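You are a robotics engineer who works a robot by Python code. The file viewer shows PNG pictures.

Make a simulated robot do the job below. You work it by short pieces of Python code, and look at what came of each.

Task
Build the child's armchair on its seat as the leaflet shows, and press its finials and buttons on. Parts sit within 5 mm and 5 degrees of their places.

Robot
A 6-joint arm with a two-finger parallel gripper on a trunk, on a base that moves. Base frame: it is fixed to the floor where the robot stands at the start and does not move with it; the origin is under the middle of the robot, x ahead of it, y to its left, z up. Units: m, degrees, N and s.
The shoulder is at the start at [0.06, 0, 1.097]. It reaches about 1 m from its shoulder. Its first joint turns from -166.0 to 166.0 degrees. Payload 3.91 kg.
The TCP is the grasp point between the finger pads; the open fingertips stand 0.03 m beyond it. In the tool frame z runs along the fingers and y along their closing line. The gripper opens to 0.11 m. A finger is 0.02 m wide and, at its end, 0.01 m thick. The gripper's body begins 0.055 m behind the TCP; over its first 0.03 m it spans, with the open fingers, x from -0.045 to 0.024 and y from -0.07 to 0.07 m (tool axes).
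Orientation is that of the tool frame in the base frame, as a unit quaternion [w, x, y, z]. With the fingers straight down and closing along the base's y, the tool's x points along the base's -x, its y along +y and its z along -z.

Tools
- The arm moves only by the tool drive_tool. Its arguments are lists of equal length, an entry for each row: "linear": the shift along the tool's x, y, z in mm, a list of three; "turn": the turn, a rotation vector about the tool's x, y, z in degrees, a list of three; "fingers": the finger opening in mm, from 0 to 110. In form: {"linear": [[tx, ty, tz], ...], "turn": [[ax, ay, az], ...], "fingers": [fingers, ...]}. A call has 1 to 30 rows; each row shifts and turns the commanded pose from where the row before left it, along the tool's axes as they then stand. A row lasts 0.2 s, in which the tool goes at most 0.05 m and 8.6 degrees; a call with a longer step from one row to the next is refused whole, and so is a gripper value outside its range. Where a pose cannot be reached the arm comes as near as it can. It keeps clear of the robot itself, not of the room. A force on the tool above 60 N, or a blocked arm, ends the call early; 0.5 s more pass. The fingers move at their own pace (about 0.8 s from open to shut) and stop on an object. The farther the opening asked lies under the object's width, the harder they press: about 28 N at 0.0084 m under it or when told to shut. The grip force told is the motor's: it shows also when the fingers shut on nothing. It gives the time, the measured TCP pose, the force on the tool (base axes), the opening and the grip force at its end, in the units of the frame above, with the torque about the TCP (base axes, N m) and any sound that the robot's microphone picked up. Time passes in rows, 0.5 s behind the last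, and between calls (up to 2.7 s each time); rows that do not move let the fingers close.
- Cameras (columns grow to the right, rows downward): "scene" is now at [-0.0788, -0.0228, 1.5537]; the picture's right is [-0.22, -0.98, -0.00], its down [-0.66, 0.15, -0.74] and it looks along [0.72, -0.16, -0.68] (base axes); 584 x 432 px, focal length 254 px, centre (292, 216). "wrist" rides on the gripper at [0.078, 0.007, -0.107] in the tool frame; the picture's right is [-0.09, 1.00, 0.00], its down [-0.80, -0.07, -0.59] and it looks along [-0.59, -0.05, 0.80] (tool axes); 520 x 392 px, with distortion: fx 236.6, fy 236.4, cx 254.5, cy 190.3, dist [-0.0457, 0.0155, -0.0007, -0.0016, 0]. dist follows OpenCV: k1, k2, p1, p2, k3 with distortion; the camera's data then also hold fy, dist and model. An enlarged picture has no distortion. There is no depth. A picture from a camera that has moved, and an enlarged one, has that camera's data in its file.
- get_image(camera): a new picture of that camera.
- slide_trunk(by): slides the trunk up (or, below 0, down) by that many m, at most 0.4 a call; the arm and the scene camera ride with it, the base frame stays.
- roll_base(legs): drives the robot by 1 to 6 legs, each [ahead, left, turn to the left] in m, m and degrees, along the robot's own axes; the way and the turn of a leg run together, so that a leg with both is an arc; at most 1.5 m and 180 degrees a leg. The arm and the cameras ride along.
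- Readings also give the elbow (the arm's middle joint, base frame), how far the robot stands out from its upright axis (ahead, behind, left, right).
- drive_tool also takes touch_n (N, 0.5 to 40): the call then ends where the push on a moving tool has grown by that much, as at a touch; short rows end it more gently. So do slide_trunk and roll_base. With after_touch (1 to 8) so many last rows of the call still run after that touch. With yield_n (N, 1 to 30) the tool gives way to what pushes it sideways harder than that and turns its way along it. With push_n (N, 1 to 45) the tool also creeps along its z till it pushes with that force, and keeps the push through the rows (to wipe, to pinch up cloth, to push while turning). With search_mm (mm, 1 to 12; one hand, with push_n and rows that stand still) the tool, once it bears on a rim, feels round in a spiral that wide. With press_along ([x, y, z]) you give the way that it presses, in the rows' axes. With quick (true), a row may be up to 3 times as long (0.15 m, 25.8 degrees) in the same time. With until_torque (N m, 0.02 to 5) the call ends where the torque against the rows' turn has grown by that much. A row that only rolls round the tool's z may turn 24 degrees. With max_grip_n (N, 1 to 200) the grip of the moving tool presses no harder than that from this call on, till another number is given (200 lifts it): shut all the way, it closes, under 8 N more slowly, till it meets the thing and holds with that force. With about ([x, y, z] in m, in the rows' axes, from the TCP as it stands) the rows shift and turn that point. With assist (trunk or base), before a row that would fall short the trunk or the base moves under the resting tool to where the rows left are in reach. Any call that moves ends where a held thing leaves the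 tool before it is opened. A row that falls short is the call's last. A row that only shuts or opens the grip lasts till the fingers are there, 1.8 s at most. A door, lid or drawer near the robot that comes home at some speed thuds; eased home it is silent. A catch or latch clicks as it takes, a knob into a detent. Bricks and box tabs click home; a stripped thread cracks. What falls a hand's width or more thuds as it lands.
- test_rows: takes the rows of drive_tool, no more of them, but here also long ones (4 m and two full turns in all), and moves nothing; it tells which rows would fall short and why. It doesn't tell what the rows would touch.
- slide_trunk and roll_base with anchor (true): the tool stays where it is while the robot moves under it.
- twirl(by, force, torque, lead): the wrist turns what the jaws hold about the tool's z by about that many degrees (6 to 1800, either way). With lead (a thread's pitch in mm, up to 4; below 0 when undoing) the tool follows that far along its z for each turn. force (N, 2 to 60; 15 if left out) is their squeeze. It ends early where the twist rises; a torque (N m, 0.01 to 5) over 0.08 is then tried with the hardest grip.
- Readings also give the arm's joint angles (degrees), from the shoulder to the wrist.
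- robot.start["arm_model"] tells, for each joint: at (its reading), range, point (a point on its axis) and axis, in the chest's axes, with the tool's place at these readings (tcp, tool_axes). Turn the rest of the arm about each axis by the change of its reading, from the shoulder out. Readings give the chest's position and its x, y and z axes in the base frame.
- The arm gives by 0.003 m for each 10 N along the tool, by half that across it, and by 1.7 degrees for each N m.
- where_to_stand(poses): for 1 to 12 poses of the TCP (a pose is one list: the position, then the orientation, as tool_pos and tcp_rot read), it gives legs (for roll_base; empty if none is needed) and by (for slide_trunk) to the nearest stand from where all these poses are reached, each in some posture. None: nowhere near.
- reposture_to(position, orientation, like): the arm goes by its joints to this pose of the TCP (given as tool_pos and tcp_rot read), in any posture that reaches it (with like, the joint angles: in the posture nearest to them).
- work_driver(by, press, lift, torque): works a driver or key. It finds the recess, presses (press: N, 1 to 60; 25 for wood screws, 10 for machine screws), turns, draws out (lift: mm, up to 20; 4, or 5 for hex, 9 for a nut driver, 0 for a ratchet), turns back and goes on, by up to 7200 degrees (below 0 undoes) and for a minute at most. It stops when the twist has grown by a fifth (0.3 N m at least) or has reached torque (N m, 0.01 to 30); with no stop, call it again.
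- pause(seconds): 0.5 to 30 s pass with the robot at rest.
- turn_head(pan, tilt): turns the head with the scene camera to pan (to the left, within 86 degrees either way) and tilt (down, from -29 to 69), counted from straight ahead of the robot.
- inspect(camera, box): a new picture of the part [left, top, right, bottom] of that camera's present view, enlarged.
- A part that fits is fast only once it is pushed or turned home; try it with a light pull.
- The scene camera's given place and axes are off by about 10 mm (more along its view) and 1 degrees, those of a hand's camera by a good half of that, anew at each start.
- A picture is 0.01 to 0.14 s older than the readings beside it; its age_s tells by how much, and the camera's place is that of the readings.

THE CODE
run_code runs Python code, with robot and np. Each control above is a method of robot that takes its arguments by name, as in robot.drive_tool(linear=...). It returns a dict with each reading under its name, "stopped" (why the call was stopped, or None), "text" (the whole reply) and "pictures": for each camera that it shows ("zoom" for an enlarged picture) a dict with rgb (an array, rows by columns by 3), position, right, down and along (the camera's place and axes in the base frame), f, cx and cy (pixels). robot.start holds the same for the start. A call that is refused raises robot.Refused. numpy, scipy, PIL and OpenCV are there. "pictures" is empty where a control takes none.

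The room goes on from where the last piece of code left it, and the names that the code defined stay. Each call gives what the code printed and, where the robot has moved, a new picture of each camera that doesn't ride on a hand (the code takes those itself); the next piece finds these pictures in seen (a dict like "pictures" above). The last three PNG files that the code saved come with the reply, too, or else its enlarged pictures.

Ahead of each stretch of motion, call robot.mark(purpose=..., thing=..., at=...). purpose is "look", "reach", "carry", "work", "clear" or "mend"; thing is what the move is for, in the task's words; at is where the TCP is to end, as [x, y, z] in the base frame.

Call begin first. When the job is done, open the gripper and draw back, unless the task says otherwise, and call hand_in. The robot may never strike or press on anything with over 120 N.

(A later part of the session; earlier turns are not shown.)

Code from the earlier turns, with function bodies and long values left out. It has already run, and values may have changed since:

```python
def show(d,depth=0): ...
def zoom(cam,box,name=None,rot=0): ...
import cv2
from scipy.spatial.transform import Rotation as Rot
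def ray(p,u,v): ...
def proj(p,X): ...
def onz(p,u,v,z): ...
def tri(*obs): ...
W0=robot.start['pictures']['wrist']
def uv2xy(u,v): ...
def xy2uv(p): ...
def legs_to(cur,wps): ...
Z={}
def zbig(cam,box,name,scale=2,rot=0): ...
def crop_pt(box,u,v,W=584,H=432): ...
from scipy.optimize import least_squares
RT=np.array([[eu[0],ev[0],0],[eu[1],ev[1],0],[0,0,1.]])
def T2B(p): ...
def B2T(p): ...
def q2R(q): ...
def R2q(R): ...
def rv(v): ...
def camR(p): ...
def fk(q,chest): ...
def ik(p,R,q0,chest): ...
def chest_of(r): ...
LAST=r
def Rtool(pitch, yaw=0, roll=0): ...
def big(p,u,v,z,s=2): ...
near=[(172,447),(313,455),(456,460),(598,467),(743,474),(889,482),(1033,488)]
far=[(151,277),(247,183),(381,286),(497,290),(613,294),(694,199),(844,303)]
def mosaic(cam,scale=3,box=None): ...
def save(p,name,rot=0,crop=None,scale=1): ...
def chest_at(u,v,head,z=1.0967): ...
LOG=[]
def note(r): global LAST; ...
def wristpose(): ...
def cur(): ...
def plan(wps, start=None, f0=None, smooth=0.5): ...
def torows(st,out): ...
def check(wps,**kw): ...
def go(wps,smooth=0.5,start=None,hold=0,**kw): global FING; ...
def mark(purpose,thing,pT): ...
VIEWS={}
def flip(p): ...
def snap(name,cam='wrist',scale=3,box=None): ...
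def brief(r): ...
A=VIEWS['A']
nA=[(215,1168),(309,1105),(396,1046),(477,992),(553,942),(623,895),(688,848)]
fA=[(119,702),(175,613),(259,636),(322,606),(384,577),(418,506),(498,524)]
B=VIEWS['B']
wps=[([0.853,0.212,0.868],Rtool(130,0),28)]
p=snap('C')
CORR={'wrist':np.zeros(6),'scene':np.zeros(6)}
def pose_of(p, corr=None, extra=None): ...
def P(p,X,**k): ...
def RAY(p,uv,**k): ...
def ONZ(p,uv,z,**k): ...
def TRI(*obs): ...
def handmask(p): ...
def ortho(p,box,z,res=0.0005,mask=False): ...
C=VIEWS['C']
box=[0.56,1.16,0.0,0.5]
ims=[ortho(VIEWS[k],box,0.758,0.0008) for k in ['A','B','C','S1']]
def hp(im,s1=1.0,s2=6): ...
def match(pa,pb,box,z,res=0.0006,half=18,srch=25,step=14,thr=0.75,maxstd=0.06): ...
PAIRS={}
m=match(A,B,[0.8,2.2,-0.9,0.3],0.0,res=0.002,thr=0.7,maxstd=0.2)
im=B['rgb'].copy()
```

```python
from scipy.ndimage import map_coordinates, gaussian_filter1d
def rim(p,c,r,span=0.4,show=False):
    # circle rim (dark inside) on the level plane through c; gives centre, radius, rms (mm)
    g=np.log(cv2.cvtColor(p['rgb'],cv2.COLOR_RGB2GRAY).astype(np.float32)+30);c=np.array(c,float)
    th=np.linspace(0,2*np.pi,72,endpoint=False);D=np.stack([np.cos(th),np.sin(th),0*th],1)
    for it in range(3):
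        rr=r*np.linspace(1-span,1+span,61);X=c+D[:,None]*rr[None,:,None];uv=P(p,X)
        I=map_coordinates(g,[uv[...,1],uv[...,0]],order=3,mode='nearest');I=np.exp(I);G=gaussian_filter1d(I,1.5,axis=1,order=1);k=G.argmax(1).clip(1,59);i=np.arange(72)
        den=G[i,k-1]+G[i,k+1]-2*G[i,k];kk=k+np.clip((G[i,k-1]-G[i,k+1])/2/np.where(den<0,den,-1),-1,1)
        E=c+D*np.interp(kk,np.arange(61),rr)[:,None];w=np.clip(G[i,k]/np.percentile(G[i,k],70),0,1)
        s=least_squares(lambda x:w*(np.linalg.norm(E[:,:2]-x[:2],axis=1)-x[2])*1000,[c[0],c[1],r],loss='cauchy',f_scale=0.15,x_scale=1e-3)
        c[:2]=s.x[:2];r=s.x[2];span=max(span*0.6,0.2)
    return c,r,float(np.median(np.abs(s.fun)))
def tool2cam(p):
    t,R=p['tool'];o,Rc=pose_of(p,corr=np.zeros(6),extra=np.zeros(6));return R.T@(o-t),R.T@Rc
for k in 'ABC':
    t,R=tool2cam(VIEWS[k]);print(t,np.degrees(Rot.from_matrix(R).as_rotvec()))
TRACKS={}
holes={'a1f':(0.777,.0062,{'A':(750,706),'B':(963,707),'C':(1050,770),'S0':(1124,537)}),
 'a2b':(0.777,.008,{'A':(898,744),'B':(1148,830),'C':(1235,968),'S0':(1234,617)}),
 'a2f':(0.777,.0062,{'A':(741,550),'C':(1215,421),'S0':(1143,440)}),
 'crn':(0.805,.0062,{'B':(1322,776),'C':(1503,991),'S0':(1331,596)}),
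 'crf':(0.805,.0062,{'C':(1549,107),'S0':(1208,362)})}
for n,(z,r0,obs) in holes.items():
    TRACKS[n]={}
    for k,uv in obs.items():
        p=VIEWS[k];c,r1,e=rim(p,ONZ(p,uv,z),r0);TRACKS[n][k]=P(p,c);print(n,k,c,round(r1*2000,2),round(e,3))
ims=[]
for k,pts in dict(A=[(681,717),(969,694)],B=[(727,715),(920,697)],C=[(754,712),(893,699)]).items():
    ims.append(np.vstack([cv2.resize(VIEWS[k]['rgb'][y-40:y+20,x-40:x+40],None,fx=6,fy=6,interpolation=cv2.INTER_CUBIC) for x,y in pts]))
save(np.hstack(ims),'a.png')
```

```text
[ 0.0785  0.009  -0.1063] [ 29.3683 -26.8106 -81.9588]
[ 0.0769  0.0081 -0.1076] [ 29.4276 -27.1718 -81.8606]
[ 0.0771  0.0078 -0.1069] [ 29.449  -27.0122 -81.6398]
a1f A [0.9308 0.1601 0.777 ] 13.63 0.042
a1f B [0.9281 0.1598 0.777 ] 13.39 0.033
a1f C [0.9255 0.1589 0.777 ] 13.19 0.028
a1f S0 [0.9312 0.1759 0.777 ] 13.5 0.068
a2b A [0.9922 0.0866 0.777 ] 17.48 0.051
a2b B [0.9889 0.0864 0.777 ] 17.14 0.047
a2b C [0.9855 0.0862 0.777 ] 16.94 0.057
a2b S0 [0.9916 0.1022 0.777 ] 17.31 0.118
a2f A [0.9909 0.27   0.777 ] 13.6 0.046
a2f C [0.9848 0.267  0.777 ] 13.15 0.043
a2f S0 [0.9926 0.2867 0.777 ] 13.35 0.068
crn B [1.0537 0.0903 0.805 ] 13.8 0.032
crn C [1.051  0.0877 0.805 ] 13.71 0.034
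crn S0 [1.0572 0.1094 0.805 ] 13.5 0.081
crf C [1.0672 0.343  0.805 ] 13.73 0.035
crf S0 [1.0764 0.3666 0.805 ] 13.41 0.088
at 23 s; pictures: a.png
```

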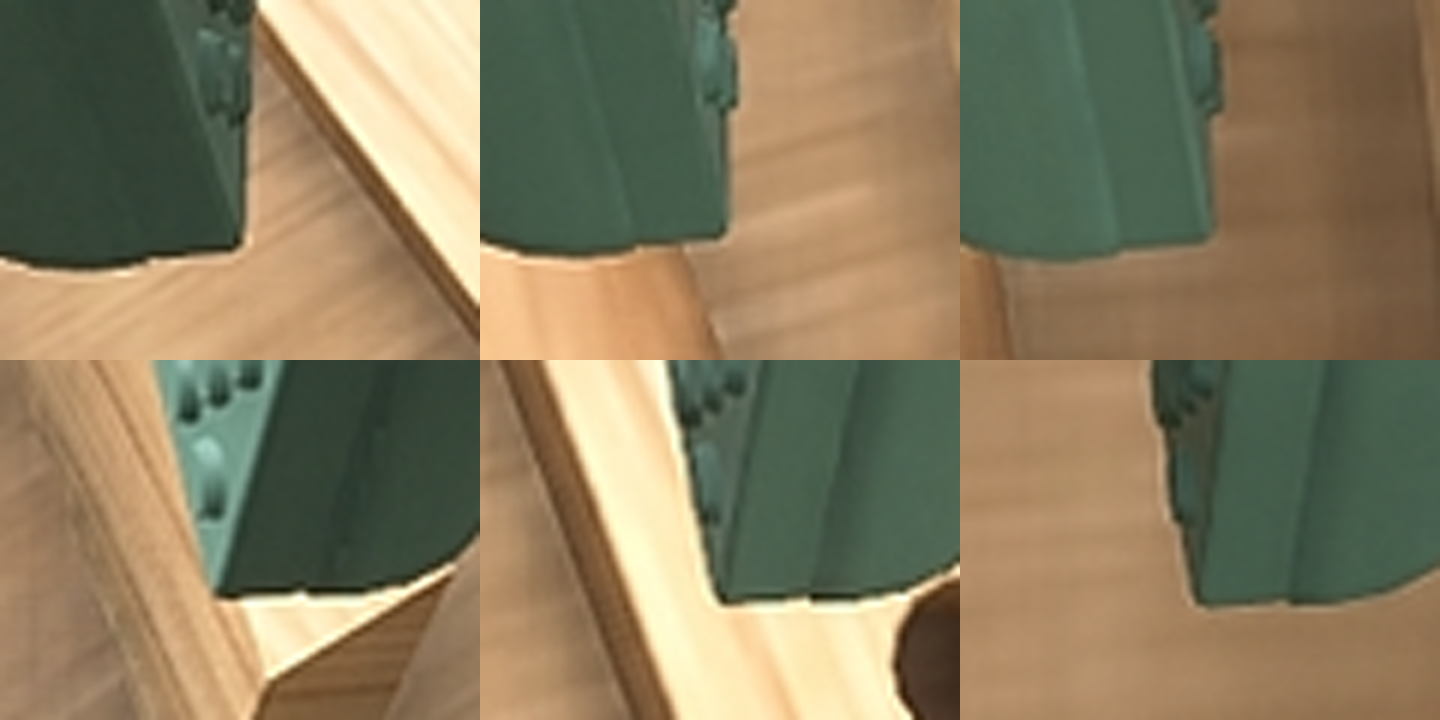

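```python
FT=[(0.0603,(681.2,717.3),(964.8,693.3)),(0.0402,(728.0,714.3),(919.6,697.2)),(0.0282,(756.2,711.8),(892.2,699.6))]
SCR=[((356,373.5),(1270,319.5)),((574,360.5),(1075,331))]
def nominal():
    a=[tool2cam(p) for p in VIEWS.values() if p['cam']=='wrist' and 'tool' in p]
    return np.mean([x[0] for x in a],0),Rot.from_matrix([x[1] for x in a]).mean().as_matrix()
def mount(c=None):
    c=CORR['wrist'] if c is None else c
    return NOM[0]+NOM[1]@c[:3]/1000,NOM[1]@rv(c[3:])
NOM=nominal()
def bundle(sig=(0.3,0.06),verbose=True,names=None):
    obs=[]
    for (a,b,kind),m in PAIRS.items():
        if len(m): obs.append((a,b,np.array([x for x,y in m]),np.array([y for x,y in m]),1.0,kind))
    for n,t in TRACKS.items():
        ks=list(t)
        for i in range(len(ks)):
            for j in range(i): obs.append((ks[i],ks[j],t[ks[i]][None],t[ks[j]][None],3.0,n))
    names=sorted({o[0] for o in obs}|{o[1] for o in obs});ix={k:12+6*i for i,k in enumerate(names)};n0=12+6*len(names)
    Aw=VIEWS['A']
    def f(x,parts=False):
        co={'wrist':x[:6],'scene':x[6:12]};res=[];PS={k:pose_of(VIEWS[k],corr=co[VIEWS[k]['cam']],extra=x[ix[k]:ix[k]+6]) for k in names}
        def rr(k,uv):
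            p=VIEWS[k];d=np.c_[(uv[:,0]-p['cx'])/p['f'],(uv[:,1]-p['cy'])/p['f'],np.ones(len(uv))]@PS[k][1].T;return PS[k][0],d/np.linalg.norm(d,axis=1,keepdims=True)
        hs_=[];tr={}
        for a,b,ua,ub,w,kind in obs:
            oa,da=rr(a,ua);ob,db=rr(b,ub);n=np.cross(da,db);nn=np.linalg.norm(n,axis=1);t=ob-oa
            sa=(np.cross(t,db)*n).sum(1)/nn**2;sb=(np.cross(t,da)*n).sum(1)/nn**2
            e=(n@t)/nn/np.hypot(sa/VIEWS[a]['f'],sb/VIEWS[b]['f']);res.append(e*w/0.6)
            X=(oa+da*sa[:,None]+ob+db*sb[:,None])/2
            if w>1: tr.setdefault(kind,[]).append(X[0])
            elif kind=='f': res.append(X[:,2]/0.006)
            elif kind=='t': res.append((X[:,2]-x[n0])/0.003)
            elif kind=='s': res.append((X[:,2]-x[n0+1])/0.001)
        for k,v in tr.items():
            if len(v)>1: res.append(((np.array(v)-np.mean(v,0))/0.0003).ravel())
        e=np.concatenate(res);e=np.sign(e)*np.sqrt(np.log1p(e**2/2)*2)
        t,R=mount(x[:6]);g=[]
        def pj(X): c=(np.array(X)-t)@R;return np.array([c[0]/c[2]*Aw['f']+Aw['cx'],c[1]/c[2]*Aw['f']+Aw['cy']])
        fx,fy,fz=x[n0+2:n0+5]/1000
        for w,l,r_ in FT: g+=list((pj([fx,w/2+fy,fz])-l)/0.8)+list((pj([fx,-w/2-fy,fz])-r_)/0.8)
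        g+=[(fx-0.009)/0.002,(fz-0.03)/0.001]
        for i,(l,r_) in enumerate(SCR):
            sy,sz=x[n0+5+2*i:n0+7+2*i]/1000;g+=list((pj([0.024,sy,sz])-l)/0.8)+list((pj([0.024,-sy,sz])-r_)/0.8)
        pri=np.r_[x[:3]/4,x[3:6]/0.5,x[6:9]/8,x[9:12]/0.8,(x[12:n0].reshape(-1,6)/np.repeat(sig,3)).ravel()]
        if parts: return e,np.array(g),pri
        return np.r_[e*0.6,g,pri]
    x0=np.r_[CORR['wrist'],CORR['scene'],np.concatenate([VIEWS[k].get('extra',np.zeros(6)) for k in names]),0.757,0.945,9,0,30,55,-60,30,-60]
    s=least_squares(f,x0,x_scale='jac',max_nfev=40);x=s.x
    CORR['wrist']=x[:6].copy();CORR['scene']=x[6:12].copy()
    for k in names: VIEWS[k]['extra']=x[ix[k]:ix[k]+6].copy()
    sd=np.sqrt(np.diag(np.linalg.pinv(s.jac.T@s.jac)))
    e,g,pri=f(x,True)
    print('wrist',x[:6],'+-',sd[:6]);print('scene',x[6:12],'+-',sd[6:12]);print('other',x[n0:],'med e',np.median(np.abs(e)).round(2),'g rms',g.std().round(2))
    if verbose:
        for k in names: print(k,VIEWS[k]['extra'].round(2))
bundle()
for n,t in TRACKS.items(): print(n,*TRI(*[(VIEWS[k],uv) for k,uv in t.items()]))
print(mount())
```

```text
code19:52: RuntimeWarning: invalid value encountered in sqrt
  sd=np.sqrt(np.diag(np.linalg.pinv(s.jac.T@s.jac)))
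wrist [ 3.5783  5.7998  2.5495 -0.4056 -0.1367  0.5114] +- [0.131  1.1693 1.2332 0.1307 0.0751 0.0625]
scene [20.8882  6.585   3.0091  0.4575 -0.3051  1.5052] +- [3.1041 4.9031 3.9721 0.252  0.2102 0.1532]
other [ 7.6136e-01 -3.1652e+14  5.3809e+00  3.0402e-01  3.0208e+01  4.0514e+01
 -6.5450e+01  2.2215e+01 -6.5459e+01] med e 0.77 g rms 0.88
A [-0.3  -0.35 -0.04 -0.04 -0.14  0.08]
B [-0.17  0.12 -0.7   0.04 -0.05 -0.01]
C [0.28 0.11 0.89 0.   0.17 0.02]
S0 [ 0.03  0.01  0.    0.   -0.    0.01]
a1f [0.9264 0.1515 0.78  ] [0.81, 0.24, 0.4, 7.18]
a2b [0.9857 0.0791 0.7789] [0.7, 0.26, 0.33, 7.07]
a2f [0.9847 0.2566 0.7817] [0.59, 0.47, 6.93]
crn [1.0444 0.0842 0.8125] [0.82, 0.65, 3.65]
crf [1.054  0.3239 0.8182] [0.7, 7.03]
(array([ 0.0809,  0.005 , -0.1014]), array([[ 0.0939,  0.8044, -0.5867],
       [-0.9956,  0.0806, -0.0488],
       [ 0.0081,  0.5886,  0.8084]]))
at 23 s; pictures: none, as the robot has not moved
```

```python
import inspect as _i
for k in list(PAIRS):
    if 'S0' in k[:2]: del PAIRS[k]
CORR['wrist']=np.zeros(6);CORR['scene']=np.zeros(6)
for p in VIEWS.values(): p['extra']=np.zeros(6)
def bundle(sig=(0.3,0.06),verbose=True):
    obs=[]
    for (a,b,kind),m in PAIRS.items():
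        if len(m): obs.append((a,b,np.array([x for x,y in m]),np.array([y for x,y in m]),1.0,kind))
    for n,t in TRACKS.items():
        ks=list(t)
        for i in range(len(ks)):
            for j in range(i): obs.append((ks[i],ks[j],t[ks[i]][None],t[ks[j]][None],2.0,n))
    names=sorted({o[0] for o in obs}|{o[1] for o in obs});ix={k:12+6*i for i,k in enumerate(names)};n0=12+6*len(names)
    Aw=VIEWS['A']
    def f(x,parts=False):
        co={'wrist':x[:6],'scene':x[6:12]};res=[];res2=[];PS={k:pose_of(VIEWS[k],corr=co[VIEWS[k]['cam']],extra=x[ix[k]:ix[k]+6]) for k in names}
        def rr(k,uv):
            p=VIEWS[k];d=np.c_[(uv[:,0]-p['cx'])/p['f'],(uv[:,1]-p['cy'])/p['f'],np.ones(len(uv))]@PS[k][1].T;return PS[k][0],d/np.linalg.norm(d,axis=1,keepdims=True)
        for a,b,ua,ub,w,kind in obs:
            if w>1: continue
            oa,da=rr(a,ua);ob,db=rr(b,ub);n=np.cross(da,db);nn=np.linalg.norm(n,axis=1);t=ob-oa
            sa=(np.cross(t,db)*n).sum(1)/nn**2;sb=(np.cross(t,da)*n).sum(1)/nn**2
            e=(n@t)/nn/np.hypot(sa/VIEWS[a]['f'],sb/VIEWS[b]['f']);res.append(e/0.5)
            X=(oa+da*sa[:,None]+ob+db*sb[:,None])/2
            if kind=='f': res.append(X[:,2]/0.006)
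            elif kind=='t': res.append((X[:,2]-x[n0]/1000)/0.003)
            elif kind=='s': res.append((X[:,2]-x[n0+1]/1000)/0.0007)
        for n,t in TRACKS.items():
            if len(t)<2: continue
            Am=np.zeros((3,3));bm=np.zeros(3);Ls=[]
            for k,uv in t.items():
                o,d=rr(k,uv[None]);M=np.eye(3)-np.outer(d[0],d[0]);w=1 if VIEWS[k]['cam']=='wrist' else 0.3;Am+=w*M;bm+=w*M@o
            X=np.linalg.solve(Am,bm)
            for k,uv in t.items():
                c=(X-PS[k][0])@PS[k][1];p=VIEWS[k];res2.append((np.array([c[0]/c[2]*p['f']+p['cx'],c[1]/c[2]*p['f']+p['cy']])-uv)/0.3)
        e=np.concatenate(res);e=np.sign(e)*np.sqrt(np.log1p(e**2/2)*2);e2=np.concatenate(res2)
        t,R=mount(x[:6]);g=[]
        def pj(X): c=(np.array(X)-t)@R;return np.array([c[0]/c[2]*Aw['f']+Aw['cx'],c[1]/c[2]*Aw['f']+Aw['cy']])
        fx,fy,fz=x[n0+2:n0+5]/1000
        for w,l,r_ in FT: g+=list((pj([fx,w/2+fy,fz])-l)/0.8)+list((pj([fx,-w/2-fy,fz])-r_)/0.8)
        g+=[(fx-0.008)/0.003,(fz-0.03)/0.001]
        for i,(l,r_) in enumerate(SCR):
            sy,sz=x[n0+5+2*i:n0+7+2*i]/1000;g+=list((pj([0.024,sy,sz])-l)/0.8)+list((pj([0.024,-sy,sz])-r_)/0.8)
        pri=np.r_[x[:3]/4,x[3:6]/0.5,x[6:9]/8,x[9:12]/0.8,(x[12:n0].reshape(-1,6)/np.repeat(sig,3)).ravel(),(x[n0+1]-945)/30]
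        if parts: return e,e2,np.array(g),pri
        return np.r_[e*0.5,e2,g,pri]
    x0=np.r_[CORR['wrist'],CORR['scene'],np.concatenate([VIEWS[k].get('extra',np.zeros(6)) for k in names]),757,945,9,0,30,40,-65,22,-65]
    s=least_squares(f,x0,max_nfev=40,diff_step=None);x=s.x
    CORR['wrist']=x[:6].copy();CORR['scene']=x[6:12].copy()
    for k in names: VIEWS[k]['extra']=x[ix[k]:ix[k]+6].copy()
    sd=np.sqrt(np.diag(np.linalg.pinv(s.jac.T@s.jac)))
    e,e2,g,pri=f(x,True)
    print('wrist',x[:6].round(2),'+-',sd[:6].round(2));print('scene',x[6:12].round(2),'+-',sd[6:12].round(2));print('other',x[n0:].round(1),'med e',np.median(np.abs(e)).round(2),'tracks',e2.std().round(2),'g rms',g.std().round(2))
    if verbose:
        for k in names: print(k,VIEWS[k]['extra'].round(2))
bundle()
for a,b in [('A','B'),('B','C'),('A','C'),('A','S0'),('B','S0'),('C','S0')]:
    m=match(VIEWS[a],VIEWS[b],[0.4,1.42,-0.01,0.7],0.759,srch=10,half=16,thr=0.66 if b!='S0' else 0.6)
    PAIRS[(a,b,'t')]=m;print(a,b,len(m))
bundle()
for n,t in TRACKS.items(): print(n,*TRI(*[(VIEWS[k],uv) for k,uv in t.items()]))
print(mount())
```

```text
wrist [ 3.29  7.8   0.07 -0.25  0.05  0.55] +- [0.14 1.23 1.26 0.14 0.08 0.06]
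scene [ 6.23 -0.51 -4.65 -0.86 -0.03  0.68] +- [3.84 4.16 3.52 0.19 0.22 0.21]
other [762.5 945.    7.5   0.5  30.1  42.6 -64.5  23.4 -64.6] med e 0.49 tracks 0.49 g rms 0.56
A [-0.07 -0.27 -0.01  0.02 -0.08  0.05]
B [-0.07  0.22 -0.1   0.02  0.03 -0.01]
C [ 0.05 -0.    0.21 -0.04  0.06  0.02]
S0 [ 0.01 -0.   -0.01 -0.   -0.    0.  ]
A B 230
B C 131
A C 72
A S0 95
B S0 162
C S0 63
wrist [ 3.25  8.85 -0.86 -0.07  0.07  0.56] +- [0.13 1.09 1.21 0.11 0.07 0.06]
scene [ 7.39  2.89 -7.46 -0.61 -0.12  0.67] +- [1.88 2.3  2.44 0.12 0.12 0.09]
other [762.5 945.    8.3   0.5  30.3  43.5 -64.1  23.9 -64.1] med e 0.38 tracks 0.4 g rms 0.44
A [ 0.06 -0.18  0.04  0.01 -0.09  0.07]
B [-0.2   0.17  0.13  0.01  0.07  0.  ]
C [ 0.08  0.03 -0.12 -0.03  0.01 -0.01]
S0 [ 0.01  0.   -0.01 -0.   -0.    0.  ]
a1f [0.9275 0.1491 0.7801] [0.1, 0.09, 0.04, 0.07]
a2b [0.9868 0.0761 0.78  ] [0.07, 0.02, 0.08, 0.22]
a2f [0.9872 0.2561 0.7808] [0.06, 0.04, 0.19]
crn [1.0474 0.0802 0.8123] [0.07, 0.06, 0.1]
crf [1.064  0.3278 0.8133] [0.01, 0.12]
(array([ 0.0854,  0.0058, -0.1023]), array([[ 0.0966,  0.8008, -0.591 ],
       [-0.9953,  0.0811, -0.0528],
       [ 0.0056,  0.5934,  0.8049]]))
at 23 s; pictures: none, as the robot has not moved
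```

```python
def gray(p):
    if '_g' not in p: p['_g']=cv2.GaussianBlur(p['rgb'].astype(np.float32),(0,0),0.7)
    return p['_g']
def edges(p,X0,d,S,rad,tol=0.003,along=0.002,usemask=True):
    o,_=pose_of(p);g=gray(p);out=[];m=handmask(p) if usemask else None;h,w=g.shape[:2]
    for s in S:
        c=X0+d*s;n=np.cross(d,c-o);n/=np.linalg.norm(n);r=rad(s);res=[]
        for sg in(-1,1):
            t=sg*(r+np.linspace(-tol,tol,41));X=c+t[:,None,None]*n+np.linspace(-along,along,7)[None,:,None]*d;uv=P(p,X).astype(np.float32)
            if uv.min()<8 or uv[...,0].max()>w-9 or uv[...,1].max()>h-9: break
            if m is not None and not m[uv[...,1].astype(int),uv[...,0].astype(int)].all(): break
            I=cv2.remap(g,uv[...,0],uv[...,1],cv2.INTER_CUBIC).mean(1);G=np.linalg.norm(gaussian_filter1d(I,1.2,axis=0,order=1),axis=1);k=G.argmax()
            if k<2 or k>38: break
            kk=k+(G[k-1]-G[k+1])/2/(G[k-1]+G[k+1]-2*G[k]);res.append(np.interp(kk,np.arange(41),t))
        if len(res)==2: out.append((s,n,n@c+(res[0]+res[1])/2,(res[1]-res[0])/2))
    return out
def fitaxis(views,X0,d,S,rad,tols=(0.003,0.0015),prior=(0.005,0.05),**k):
    X0=np.array(X0,float);d=np.array(d,float);d/=np.linalg.norm(d);Xi,di=X0.copy(),d.copy()
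    e1=np.cross(d,[1,0,0]) if abs(d[0])<.9 else np.cross(d,[0,1,0]);e1/=np.linalg.norm(e1);E=np.stack([e1,np.cross(d,e1)]);x=np.zeros(4)
    for tol in tols:
        ob=[(e,1 if p['cam']=='wrist' else 0.5) for p in views for e in edges(p,X0,d,S,rad,tol,**k)]
        s_=np.array([e[0] for e,w in ob]);N=np.array([e[1] for e,w in ob]);c=np.array([e[2] for e,w in ob]);w=np.array([w for e,w in ob])
        def f(x): return np.r_[w*(((Xi+x[:2]@E)+s_[:,None]*(di+x[2:]@E))*N).sum(1)/2e-4-w*c/2e-4,x[:2]/prior[0],x[2:]/prior[1]]
        s=least_squares(f,x,loss='cauchy',x_scale=1e-3);x=s.x;X0=Xi+x[:2]@E;d=di+x[2:]@E;d/=np.linalg.norm(d)
    return X0,d,len(ob),round(float(np.median(np.abs(s.fun[:-4])))*0.2,3),[(e[0],e[3]) for e,w in ob if w==1]
S0=VIEWS['S0'];S1v=VIEWS['S1']
LY=[]
for i,(a,b,c,d) in enumerate(zip(near,far,nA,fA)):
    for zz in(Z['near'],Z['far']): zz['cam']='scene';zz['extra']=S0['extra']
    X,e=TRI((Z['near'],(a[0]/2+.25,a[1]/2+.25)),(A,c));Y,e2=TRI((Z['far'],(b[0]/2+.25,b[1]/2+.25)),(A,d));print(i,X,e,Y,e2,np.linalg.norm(X-Y).round(4));LY.append((X,Y))
radS=lambda s:np.interp(s,[0,0.025,0.1,0.25,0.28],[0.0046,0.0048,0.0065,0.0043,0.004])
AX={}
for i in [0,2,3,4,6]:
    X,Y=LY[i];X0,d,n,e,rr=fitaxis([A,B,C,S0,S1v],X,Y-X,np.arange(0.025,0.27,0.008),radS);AX[i]=(X0,d);print(i,X0,d,n,e)
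    if i==3:
        rr=np.array(rr);print([(round(s,3),round(np.median(rr[rr[:,0]==s,1])*2000,1)) for s in np.unique(rr[:,0])])
```

```text
0 [0.613  0.0907 0.7951] [1.36, 0.14] [0.6144 0.3682 0.7947] [0.55, 0.05] 0.2774
1 [0.6527 0.0908 0.7942] [1.45, 0.15] [0.6549 0.4172 0.7955] [0.97, 0.1] 0.3265
2 [0.6927 0.0909 0.7941] [1.16, 0.12] [0.6948 0.3683 0.7942] [0.77, 0.08] 0.2774
3 [0.7325 0.0908 0.7934] [0.92, 0.09] [0.7345 0.3671 0.7953] [0.81, 0.08] 0.2764
4 [0.7726 0.0901 0.7936] [0.6, 0.06] [0.7748 0.3676 0.7945] [0.65, 0.07] 0.2775
5 [0.8123 0.0897 0.7942] [1.03, 0.1] [0.8147 0.4157 0.7948] [0.17, 0.02] 0.326
6 [0.8522 0.0914 0.793 ] [1.86, 0.19] [0.8551 0.3686 0.7924] [0.49, 0.05] 0.2773
0 [0.6139 0.0907 0.7959] [ 0.0015  1.     -0.0029] 121 0.162
2 [0.6938 0.0909 0.7946] [ 0.0031  1.     -0.0041] 141 0.154
3 [0.7339 0.0907 0.7941] [-0.0006  1.      0.0034] 137 0.174
[(np.float64(0.025), np.float64(9.8)), (np.float64(0.033), np.float64(10.0)), (np.float64(0.041), np.float64(10.4)), (np.float64(0.049), np.float64(10.8)), (np.float64(0.057), np.float64(11.1)), (np.float64(0.065), np.float64(11.5)), (np.float64(0.073), np.float64(11.8)), (np.float64(0.081), np.float64(12.4)), (np.float64(0.089), np.float64(12.7)), (np.float64(0.097), np.float64(13.2)), (np.float64(0.105), np.float64(13.4)), (np.float64(0.113), np.float64(13.0)), (np.float64(0.121), np.float64(12.5)), (np.float64(0.129), np.float64(12.3)), (np.float64(0.137), np.float64(11.8)), (np.float64(0.145), np.float64(11.4)), (np.float64(0.153), np.float64(11.3)), (np.float64(0.161), np.float64(11.4)), (np.float64(0.169), np.float64(11.4)), (np.float64(0.177), np.float64(11.2)), (np.float64(0.185), np.float64(11.0)), (np.float64(0.193), np.float64(10.7)), (np.float64(0.201), np.float64(10.4)), (np.float64(0.209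), np.float64(8.9)), (np.float64(0.217), np.float64(8.6)), (np.float64(0.225), np.float64(9.0)), (np.float64(0.233), np.float64(8.7)), (np.float64(0.241), np.float64(8.2)), (np.float64(0.249), np.float64(8.1)), (np.float64(0.257), np.float64(7.5)), (np.float64(0.265), np.float64(7.5))]
4 [0.7738 0.0901 0.7941] [-0.      1.      0.0016] 136 0.148
6 [0.853  0.0914 0.7924] [0.0048 1.     0.0025] 105 0.094
at 23 s; pictures: none, as the robot has not moved
```

```python
print(LAST['tool_pos'],LAST['tcp_rot'],C['position'])
NOMS=[tool2cam(VIEWS[k]) for k in 'ABC']
def readpose(): return B2T(LAST['tool_pos']), RT.T@q2R(np.array(LAST['tcp_rot'])/np.linalg.norm(LAST['tcp_rot']))
def cur():
    p=wristpose();o=B2T(p['position']);Rc=RT.T@camR(p);R=Rc@NOM[1].T;return o-R@NOM[0],R
print(cur()[0],readpose()[0])
Rp=Rtool(130,0.15)
G=np.array([0.8536,0.194,0.794])-0.010*Rp[:,2]
mark('reach','long back spindle 1',G)
r=go([(G+[0,0,0.02],Rp,26,0.1)],smooth=0.3)
r=go([(G,Rp,26,0.05)],smooth=0.2,touch_n=8)
print(readpose()[0],G)
if not r['stopped']:
    r=note(robot.drive_tool(linear=[[0,0,0]],turn=[[0,0,0]],fingers=[0]));FING=0;brief(r);print(readpose()[0])
p=snap('G1');save(p,'a.png',scale=0.7)
```

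```text
[1.086, -0.5427, 0.8684] [-0.28, -0.537, 0.771, -0.196] [ 1.0818 -0.5309  0.9998]
[0.8506 0.2164 0.8678] [0.8529 0.214  0.8684]
t 28.1 T [0.856  0.2235 0.8211] pitch 129.8 yaw 0.5 roll -0.2 F [-0.1  0.1  0.4] M [-0.02 -0.03  0.  ] w 0.0274 0.0  
t 29.8 T [0.8606 0.2432 0.7996] pitch 129.5 yaw -0.0 roll 0.1 F [ 0.3  0.2 -0.4] M [-0.02  0.03  0.01] w 0.0274 0.0  
[0.861  0.2448 0.7983] [0.8536 0.2004 0.8017]
t 30.6 T [0.8581 0.2421 0.8002] pitch 129.7 yaw -0.0 roll -0.5 F [-6.7 -0.7  2.1] M [-0.07 -0.01 -0.08] w 0.0109 28.5  
   > mean force: [-3.23, 0.96, 1.18]
[0.8572 0.2451 0.7994]
at 31 s; pictures: scene, a.png
```

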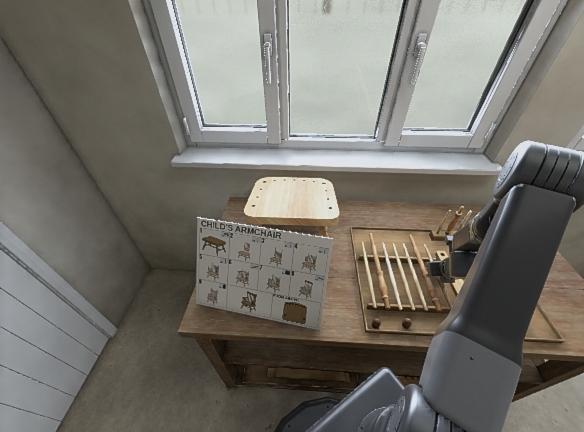

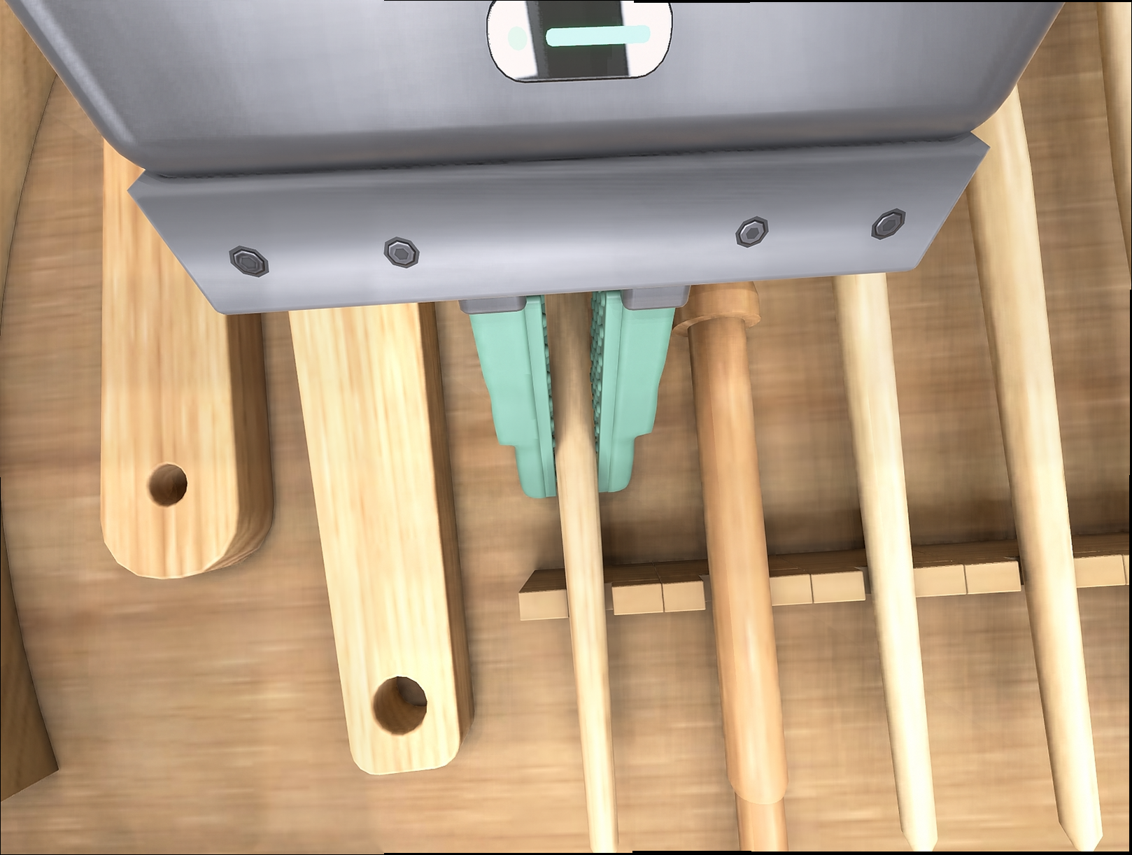

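```python
def cur():
    p=wristpose();o=B2T(p['position']);Rc=RT.T@camR(p)@np.diag([-1.,-1,1]);R=Rc@NOM[1].T;t=o-R@NOM[0]
    t2,R2=readpose()
    assert np.linalg.norm(t-t2)<0.006 and np.degrees(Rot.from_matrix(R.T@R2).magnitude())<2,(t,t2)
    return t,R
VIEWS['G1']['tool']=cur();brief(LAST);print(LAST['joint angles'])
for l in LOG[-3:]: print(l['text'][:330].replace('\n',' | '))
G1=VIEWS['G1']
for n,z,r0,uv in [('a2f',0.7805,.0066,(167/.7,484/.7)),('a1b',0.7805,.0085,(400/.7,705/.7))]:
    print(n,rim(G1,ONZ(G1,uv,z),r0))
print('a1b before',rim(S0,ONZ(S0,(1039,378),0.7805),0.0085))
for i in [3,4,6]:
    print(i,fitaxis([G1],*AX[i],np.arange(0.15,0.27,0.008),radS,prior=(0.002,0.01))[:4],AX[i])
p=snap('Sx','scene',4,[335,195,500,340]);save(p,'a.png')
```

```text
t 30.6 T [0.8552 0.2441 0.7998] pitch 123.1 yaw -179.7 roll 6.4 F [-6.7 -0.7  2.1] M [-0.07 -0.01 -0.08] w 0.0109 28.5  
   > mean force: [-3.23, 0.96, 1.18]
[-23.3, 64.5, 0.0, 79.4, 70.0, 12.6, 80.6]
clock: 28.1 | tool_pos: [1.0918, -0.5337, 0.8201] | tcp_rot: [-0.12, 0.774, 0.564, 0.26] | ft_force: [-0.1, 0.1, 0.4] | wrist_torque: [-0.03, -0.02, 0.0] | width: 0.0274 | finger_force: 0.0 | joint angles: [-22.1, 60.8, 0.0, 83.3, 70.4, 13.6, 78.8] | elbow: [0.9271, -0.6895, 1.3506] | joints allow a turn about the tool's z of: [90.0, -250.0] | trun
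clock: 29.8 | tool_pos: [1.1043, -0.5167, 0.7983] | tcp_rot: [-0.123, 0.776, 0.559, 0.263] | ft_force: [0.4, 0.1, -0.4] | wrist_torque: [-0.01, 0.04, 0.01] | width: 0.0274 | finger_force: 0.0 | joint angles: [-23.0, 64.6, 0.0, 79.1, 70.0, 13.2, 80.6] | elbow: [0.9372, -0.6756, 1.3263] | joints allow a turn about the tool's z of: [90.0, -250.0] | tr
clock: 30.6 | tool_pos: [1.1009, -0.5151, 0.7994] | tcp_rot: [-0.12, 0.776, 0.561, 0.263] | ft_force: [-6.5, 1.7, 2.1] | mean force: [-3.23, 0.96, 1.18] | wrist_torque: [-0.07, 0.02, -0.08] | width: 0.0109 | finger_force: 28.5 | joint angles: [-23.3, 64.5, 0.0, 79.4, 70.0, 12.6, 80.6] | elbow: [0.936, -0.674, 1.3273] | joints allow a turn about the
a2f (array([0.9886, 0.2545, 0.7805]), np.float64(0.006589965281713611), 0.042074635051871784)
a1b (array([0.9162, 0.3272, 0.7805]), np.float64(0.00846574557259451), 0.034317332795000675)
a1b before (array([0.9155, 0.3287, 0.7805]), np.float64(0.008392464558378577), 0.06574961927442102)
3 (array([0.7346, 0.0907, 0.7935]), array([0.0034, 1.    , 0.0003]), 16, 0.01) (array([0.7339, 0.0907, 0.7941]), array([-0.0006,  1.    ,  0.0034]))
4 (array([0.7733, 0.0901, 0.7943]), array([ 0.007,  1.   , -0.001]), 16, 0.13) (array([0.7738, 0.0901, 0.7941]), array([-0.    ,  1.    ,  0.0016]))
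6 (array([0.8545, 0.0914, 0.7925]), array([0.0076, 1.    , 0.0026]), 11, 0.07) (array([0.853 , 0.0914, 0.7924]), array([0.0048, 1.    , 0.0025]))
at 31 s; pictures: a.png
```

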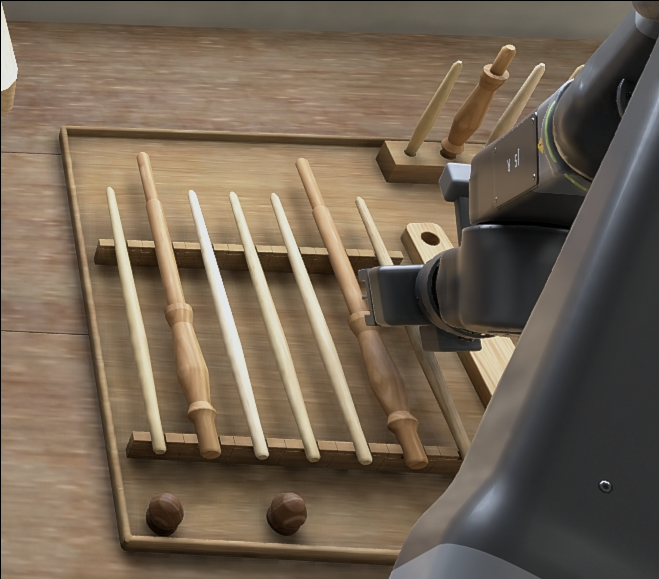

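```python
def addrim(name,k,z,r0,uv=None,X=None):
    p=VIEWS[k];c=ONZ(p,uv,z) if X is None else X;c,r1,e=rim(p,c,r0);TRACKS.setdefault(name,{})[k]=P(p,c);return c,r1,e
addrim('a2f','G1',0.7805,.0066,(167/.7,484/.7));addrim('a1b','G1',0.7805,.0085,(400/.7,705/.7));addrim('a1b','S0',0.7805,.0085,(1039,378))
for b in ['A','B','C','S0']:
    m=match(G1,VIEWS[b],[0.6,1.1,0.1,0.5],0.7625,srch=10,half=16,thr=0.62,step=10);PAIRS[('G1',b,'t')]=m;print(b,len(m))
bundle()
for n,t in TRACKS.items(): print(n,*TRI(*[(VIEWS[k],uv) for k,uv in t.items()]))
print(mount())
for i in [0,2,3,4,6]:
    X0,d,n,e,rr=fitaxis([A,B,C,S0,S1v]+([G1] if i!=6 else []),*AX[i],np.arange(0.025,0.27,0.008),radS);AX[i]=(X0,d);print(i,X0,d,n,e)
t,R=cur()
wps=[(t+[0,0,0.045],R,26,0.1),([0.854,0.225,0.885],Rtool(100,-90),26),([0.854,0.201,0.85],Rp,26)]
check(wps,f0=26)
```

```text
A 68
B 16
C 26
S0 49
wrist [ 3.11  9.77 -0.09 -0.04  0.15  0.58] +- [0.1  0.32 1.01 0.06 0.05 0.05]
scene [ 8.57  5.02 -3.65 -0.58 -0.06  0.62] +- [1.63 1.66 1.77 0.1  0.1  0.09]
other [763.3 945.    8.9   0.4  30.6  43.7 -62.8  24.  -62.8] med e 0.44 tracks 0.48 g rms 0.5
A [-0.13 -0.27  0.02  0.02 -0.12  0.01]
B [-0.13  0.24 -0.01  0.03  0.04 -0.05]
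C [ 0.01  0.06 -0.27 -0.05  0.02 -0.04]
G1 [-0.13  0.    0.34 -0.    0.05  0.13]
S0 [ 0.01  0.01 -0.01 -0.   -0.    0.  ]
a1f [0.9272 0.1485 0.7806] [0.12, 0.09, 0.04, 0.15]
a2b [0.9864 0.0757 0.7804] [0.06, 0.01, 0.07, 0.28]
a2f [0.9867 0.255  0.7813] [0.1, 0.04, 0.12, 0.05]
crn [1.0467 0.0798 0.8128] [0.08, 0.06, 0.13]
crf [1.0635 0.3267 0.8135] [0.01, 0.13]
a1b [0.9155 0.3268 0.7814] [0.03, 0.28]
(array([ 0.0856,  0.0059, -0.1012]), array([[ 0.0978,  0.8004, -0.5914],
       [-0.9952,  0.0815, -0.0542],
       [ 0.0049,  0.5938,  0.8046]]))
0 [0.615  0.0907 0.7962] [ 0.0013  1.     -0.0013] 116 0.141
2 [0.6945 0.0909 0.7947] [ 0.0031  1.     -0.0025] 142 0.149
3 [0.7342 0.0907 0.7948] [ 0.0029  1.     -0.0038] 150 0.195
4 [0.7737 0.0901 0.7955] [ 0.0055  0.9999 -0.0103] 152 0.192
6 [0.8531 0.0914 0.7928] [0.0046 1.     0.0026] 105 0.103
rows 28 err 0.0 
 min [-34.  58.   0.  52. -13.  13. -16.] 
 max [-23.  75.   0.  82.  70.  91.  92.] 
 step [1. 2. 0. 2. 6. 5. 6.] 
 end [-34.  75.   0.  52. -13.  91. -16.]
at 31 s; pictures: none, as the robot has not moved
```

```python
def grip(w,**k):
    global FING
    r=note(robot.drive_tool(linear=[[0,0,0]],turn=[[0,0,0]],fingers=[w],**k));FING=w;brief(r);return r
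Rp=Rtool(130,-0.15)
G=np.array([0.8537,0.194,0.7942])-0.010*Rp[:,2]
mark('mend','long back spindle 1',G)
grip(26)
t,R=cur()
r=go([(t+[0,0,0.045],R,26,0.1),([0.854,0.225,0.885],Rtool(100,-90),26),(G+[0,0,0.04],Rp,26)])
print(readpose()[0],G)
p=snap('C2');save(p,'a.png',scale=0.6)
```

```text
t 32.9 T [0.8555 0.2443 0.8   ] pitch 123.0 yaw -179.8 roll 6.5 F [-0.5 -0.3 -0.1] M [-0.01  0.01 -0.02] w 0.0263 0.1  
   > mean force: [-0.61, -0.09, 0.07]
t 38.9 T [0.8592 0.2006 0.8407] pitch 129.8 yaw 0.1 roll 0.3 F [-0.   0.3  0.6] M [-0.04  0.03  0.  ] w 0.0263 0.1  
[0.8585 0.2004 0.8424] [0.8537 0.2004 0.8019]
at 39 s; pictures: scene, a.png
```

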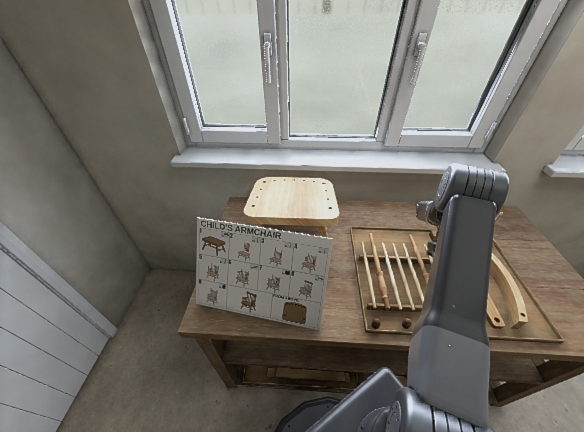

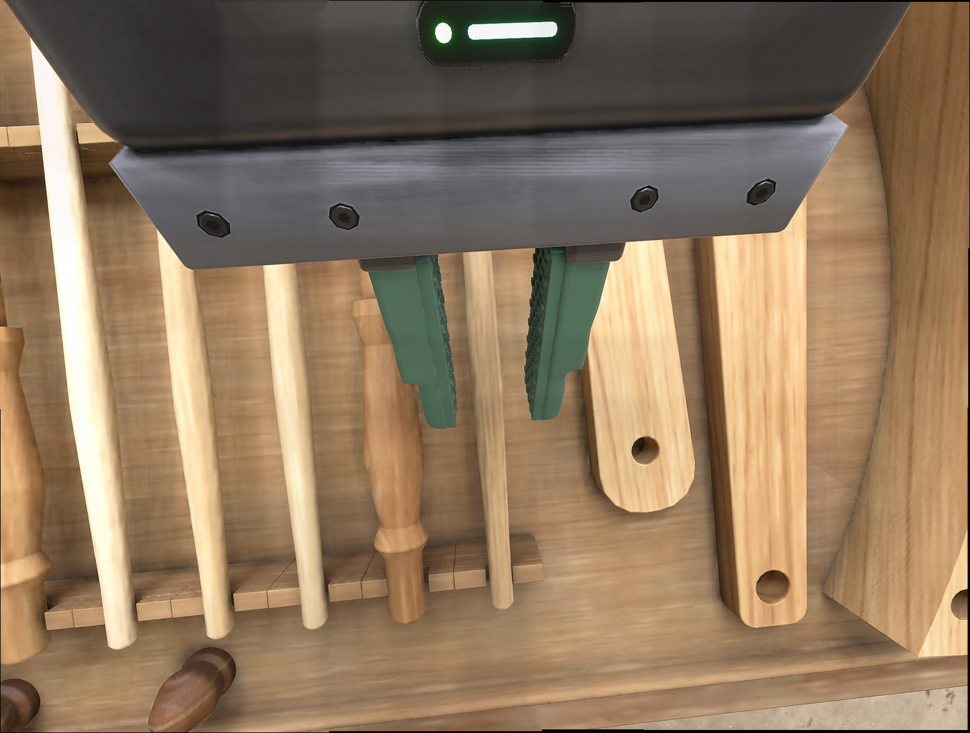

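```python
for l in LOG:
    print(l['clock'],B2T(l['tool_pos']),l['robot x, y, heading'],l['chest position'],l['chest axes'][2],l['joint angles'], (B2T(fk(l['joint angles'],chest_of(l))[0])-B2T(l['tool_pos']))*1000)
C2=VIEWS['C2']
for n,X in [('a1f',[0.9272,0.1485,0.7806]),('a2b',[0.9864,0.0757,0.7804])]:
    print(n,addrim(n,'C2',0,.0066 if n=='a1f' else .0085,X=np.array(X)))
print(fitaxis([C2],*AX[6],np.arange(0.025,0.2,0.008),radS,prior=(0.002,0.01))[:4])
```

```text
13.7 [ 0.8109 -0.6518  1.2023] [0.592, -0.9184, 15.2] [0.5901, -0.9191, 1.0962] [-0.0002, -0.0011, 1.0] [84.3, 19.6, 0.0, 80.4, 0.0, 80.0, -84.2] [ 0.1745  0.7487 -0.7367]
18.8 [0.9018 0.0306 1.077 ] [0.592, -0.9183, 15.2] [0.5919, -0.9175, 1.0956] [0.0009, 0.0006, 1.0] [-15.6, 29.9, 0.0, 88.2, -0.6, 67.1, -8.6] [-0.7492  2.2576 -1.6453]
21.2 [0.8624 0.1679 0.9642] [0.592, -0.9183, 15.2] [0.5918, -0.9162, 1.0961] [0.0012, 0.0014, 1.0] [-29.8, 55.0, 0.0, 67.4, -5.2, 80.2, -10.7] [ 0.321   2.8328 -0.5783]
22.8 [0.8529 0.214  0.8684] [0.592, -0.9183, 15.2] [0.5918, -0.9157, 1.0961] [0.0012, 0.0019, 1.0] [-35.0, 74.5, 0.0, 49.6, -12.4, 94.0, -15.9] [1.0331 1.4746 0.1237]
28.1 [0.8552 0.2245 0.8201] [0.592, -0.9183, 15.2] [0.5917, -0.9164, 1.0961] [0.0011, 0.0013, 1.0] [-22.1, 60.8, 0.0, 83.3, 70.4, 13.6, 78.8] [0.5744 1.6105 0.1969]
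29.8 [0.861  0.2448 0.7983] [0.592, -0.9183, 15.2] [0.5919, -0.9163, 1.0961] [0.0013, 0.0013, 1.0] [-23.0, 64.6, 0.0, 79.1, 70.0, 13.2, 80.6] [-0.9178  2.0929 -0.4951]
30.6 [0.8572 0.2451 0.7994] [0.5919, -0.9182, 15.2] [0.5908, -0.9158, 1.0965] [0.0006, 0.0013, 1.0] [-23.3, 64.5, 0.0, 79.4, 70.0, 12.6, 80.6] [-0.1639  1.4049 -0.9459]
32.9 [0.8576 0.2453 0.7995] [0.592, -0.9183, 15.2] [0.5908, -0.9165, 1.0974] [0.0013, 0.0013, 1.0] [-23.4, 64.4, 0.0, 79.4, 69.9, 12.4, 80.8] [0.0328 1.0626 0.5777]
38.9 [0.8585 0.2004 0.8424] [0.592, -0.9183, 15.2] [0.5902, -0.9168, 1.0966] [0.0012, 0.0018, 1.0] [-34.2, 76.2, 0.0, 51.4, -12.6, 90.4, -16.3] [-1.3881  0.4417 -1.9515]
a1f (array([0.9299, 0.1483, 0.7806]), np.float64(0.006507406653956086), 0.03278557374650419)
a2b (array([0.9889, 0.0759, 0.7804]), np.float64(0.00834330388163715), 0.0549922475041418)
(array([0.8528, 0.0914, 0.7928]), array([0.0115, 0.9999, 0.0026]), 8, 0.384)
at 39 s; pictures: none, as the robot has not moved
```

```python
S2v=snap('S2','scene',4,[170,150,560,340])
for k in ['S1','S2']: print(k,pose_of(VIEWS[k])[0])
def shift(pa,pb,c,z,half=0.02,res=0.0004,sr=15):
    ia=hp(ortho(pa,[c[0]-half,c[0]+half,c[1]-half,c[1]+half],z,res));m=half+sr*res;ib=hp(ortho(pb,[c[0]-m,c[0]+m,c[1]-m,c[1]+m],z,res))
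    cc=cv2.matchTemplate(ib,ia,cv2.TM_CCOEFF_NORMED);j,i=np.unravel_index(cc.argmax(),cc.shape)
    if not(0<i<cc.shape[1]-1 and 0<j<cc.shape[0]-1): return None
    dx=(cc[j,i-1]-cc[j,i+1])/2/(cc[j,i-1]+cc[j,i+1]-2*cc[j,i]);dy=(cc[j-1,i]-cc[j+1,i])/2/(cc[j-1,i]+cc[j+1,i]-2*cc[j,i])
    return (np.array([i+dx-sr,-(j+dy-sr)])*res*1000).round(2),round(float(cc[j,i]),2)
for n,c,z in [('tray far left',(0.585,0.475),0.772),('tray near left',(0.59,0.03),0.772),('rack far',(0.635,0.30),0.793),('rack near',(0.635,0.10),0.793),('rack near',(0.755,0.10),0.793),('finial',(0.715,0.05),0.78),('table',(0.52,0.25),0.758),('table',(0.7,0.6),0.758),('table',(0.52,0.05),0.758),('seat PR',(0.45,0.545),0.947),('seat SL',(0.19,0.39),0.947)]:
    print(n,shift(S1v,S2v,c,z))
```

```text
S1 [ 0.3847 -0.3191  1.5537]
S2 [ 0.3846 -0.3172  1.5537]
tray far left (array([ 2.3 , -0.05]), 0.94)
tray near left (array([ 2.24, -0.09]), 0.94)
rack far (array([ 2.24, -0.19]), 0.94)
rack near (array([ 2.34, -0.15]), 0.93)
rack near (array([ 2.32, -0.04]), 0.73)
finial (array([ 2.25, -0.02]), 0.9)
table (array([-0.22,  0.01]), 0.95)
table (array([ 0.03, -0.07]), 0.94)
table (array([0.09, 0.07]), 0.95)
seat PR (array([-0.05, -0.06]), 0.97)
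seat SL (array([-0.01,  0.  ]), 0.94)
at 39 s; pictures: 159_zoom.png, 160_zoom.png, 161_zoom.png
```

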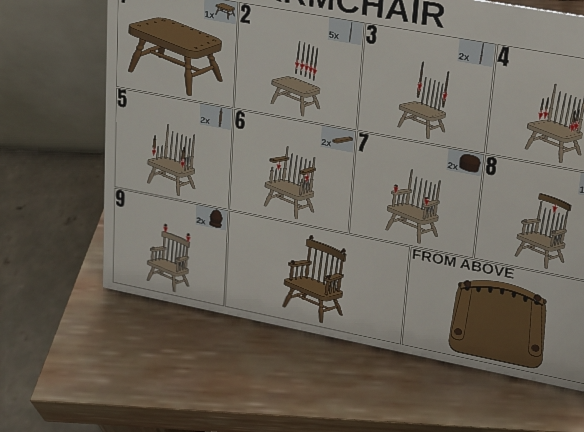

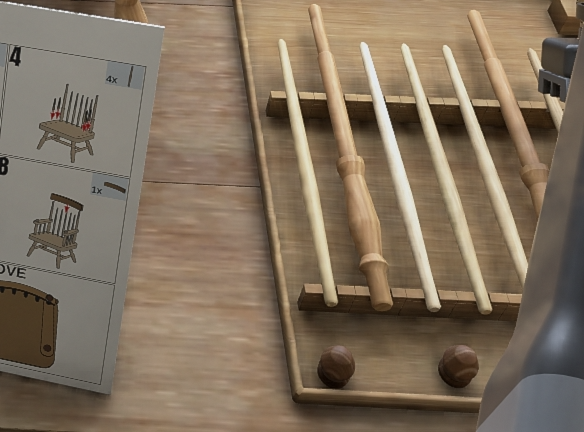

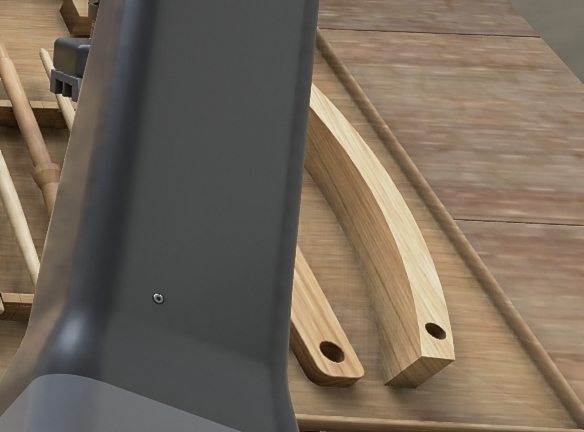

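```python
def shifted(k,du):
    p=dict(VIEWS[k]);p['position']=np.array(p['position'])-RT@np.array([du,0,0]);VIEWS[k+'c']=p;return p
G1c=shifted('G1',0.0023);C2c=shifted('C2',0.0023)
for key in list(PAIRS):
    if key[0]=='G1': PAIRS[('G1c',)+key[1:]]=PAIRS.pop(key)
for t in TRACKS.values():
    for k in('G1','C2'):
        if k in t: t[k+'c']=t.pop(k)
def sample(p,l):
    t=B2T(l['tool_pos']);R=RT.T@q2R(np.array(l['tcp_rot'])/np.linalg.norm(l['tcp_rot']));o=B2T(p['position']);Rc=RT.T@camR(p)
    return R.T@(o-t),R.T@Rc
NOMS=[sample(flip(W0),robot.start),sample(A,LOG[1]),sample(B,LOG[2]),sample(C,LOG[3]),sample(G1,LOG[6]),sample(C2,LOG[8])]
for t,R in NOMS: print(t,np.degrees(Rot.from_matrix(R).as_rotvec()))
def renom():
    global NOM
    n=len(NOMS);t=(np.sum([x[0] for x in NOMS],0)+5*np.array([0.078,0.007,-0.107]))/(n+5);NOM=(t,Rot.from_matrix([x[1] for x in NOMS]).mean().as_matrix());print('NOM',NOM[0],np.degrees(Rot.from_matrix(NOM[1]).as_rotvec()))
renom()
for b in ['A','B','C']:
    m=match(C2c,VIEWS[b],[0.6,1.1,0.0,0.4],0.7625,srch=8,half=16,thr=0.66,step=12);PAIRS[('C2c',b,'t')]=m
bundle();print(mount())
for n,t in TRACKS.items(): print(n,*TRI(*[(VIEWS[k],uv) for k,uv in t.items()]))
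for i in [0,2,3,4,6]:
    X0,d,n,e,rr=fitaxis([A,B,C,S0,S1v]+([G1c,C2c] if i!=6 else []),*AX[i],np.arange(0.025,0.27,0.008),radS);AX[i]=(X0,d);print(i,X0,d,n,e)
print(fitaxis([C2,S2v],AX[6][0]+[0.0023,0,0],AX[6][1],np.arange(0.025,0.27,0.008),radS,prior=(0.002,0.01))[:4])
print(cur()[0],readpose()[0]);save(np.zeros((8,8,3),np.uint8),'a.png')
```

```text
[ 0.0791  0.0086 -0.1065] [ 29.515  -26.9616 -81.8454]
[ 0.0785  0.009  -0.1063] [ 29.3683 -26.8106 -81.9588]
[ 0.0769  0.0081 -0.1076] [ 29.4276 -27.1718 -81.8606]
[ 0.0771  0.0078 -0.1069] [ 29.449  -27.0122 -81.6398]
[ 0.0771  0.0058 -0.108 ] [ 29.2971 -27.1722 -81.8926]
[ 0.0763  0.0077 -0.1057] [ 29.4447 -26.9695 -81.7662]
NOM [ 0.0777  0.0075 -0.1069] [ 29.417  -27.0163 -81.8273]
wrist [ 2.23  9.9  -0.58 -0.03  0.17  0.59] +- [0.09 0.3  0.93 0.06 0.04 0.05]
scene [ 7.8   4.9  -4.25 -0.59 -0.08  0.59] +- [1.57 1.63 1.71 0.1  0.1  0.09]
other [763.9 945.    9.2   0.5  30.7  44.1 -62.8  24.2 -62.8] med e 0.52 tracks 0.51 g rms 0.46
A [-0.09 -0.24  0.02  0.01 -0.13 -0.02]
B [-0.04  0.3   0.12  0.02  0.03 -0.08]
C [-0.04  0.28 -0.5  -0.02 -0.02 -0.11]
C2c [-0.29 -0.28  0.14 -0.02  0.04  0.14]
G1c [-0.38  0.02  0.28  0.    0.02  0.12]
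S0 [ 0.01  0.01 -0.01 -0.   -0.    0.  ]
(array([ 0.0862,  0.006 , -0.1015]), array([[ 0.0979,  0.8003, -0.5916],
       [-0.9952,  0.0816, -0.0543],
       [ 0.0048,  0.5941,  0.8044]]))
a1f [0.9263 0.1484 0.7812] [0.12, 0.12, 0.09, 0.06, 0.08]
a2b [0.9855 0.0758 0.7809] [0.08, 0.06, 0.07, 0.27, 0.1]
a2f [0.9858 0.2551 0.7816] [0.09, 0.03, 0.07, 0.05]
crn [1.0458 0.0798 0.8133] [0.06, 0.05, 0.12]
crf [1.0626 0.3269 0.8139] [0.01, 0.05]
a1b [0.9145 0.3271 0.7816] [0.18, 0.02]
0 [0.6146 0.0907 0.7952] [ 0.0016  1.     -0.0045] 124 0.12
2 [0.6937 0.0909 0.7952] [ 0.0025  1.     -0.0039] 146 0.145
3 [0.7335 0.0907 0.7947] [ 0.0019  1.     -0.003 ] 172 0.212
4 [0.7731 0.0901 0.7953] [ 0.0032  1.     -0.0066] 169 0.147
6 [0.8522 0.0914 0.7933] [0.0041 1.     0.0023] 103 0.098
(array([0.8569, 0.0914, 0.7892]), array([0.0046, 0.9999, 0.0102]), 47, 0.104)
[0.8584 0.2007 0.8406] [0.8585 0.2004 0.8424]
at 39 s; pictures: a.png
```

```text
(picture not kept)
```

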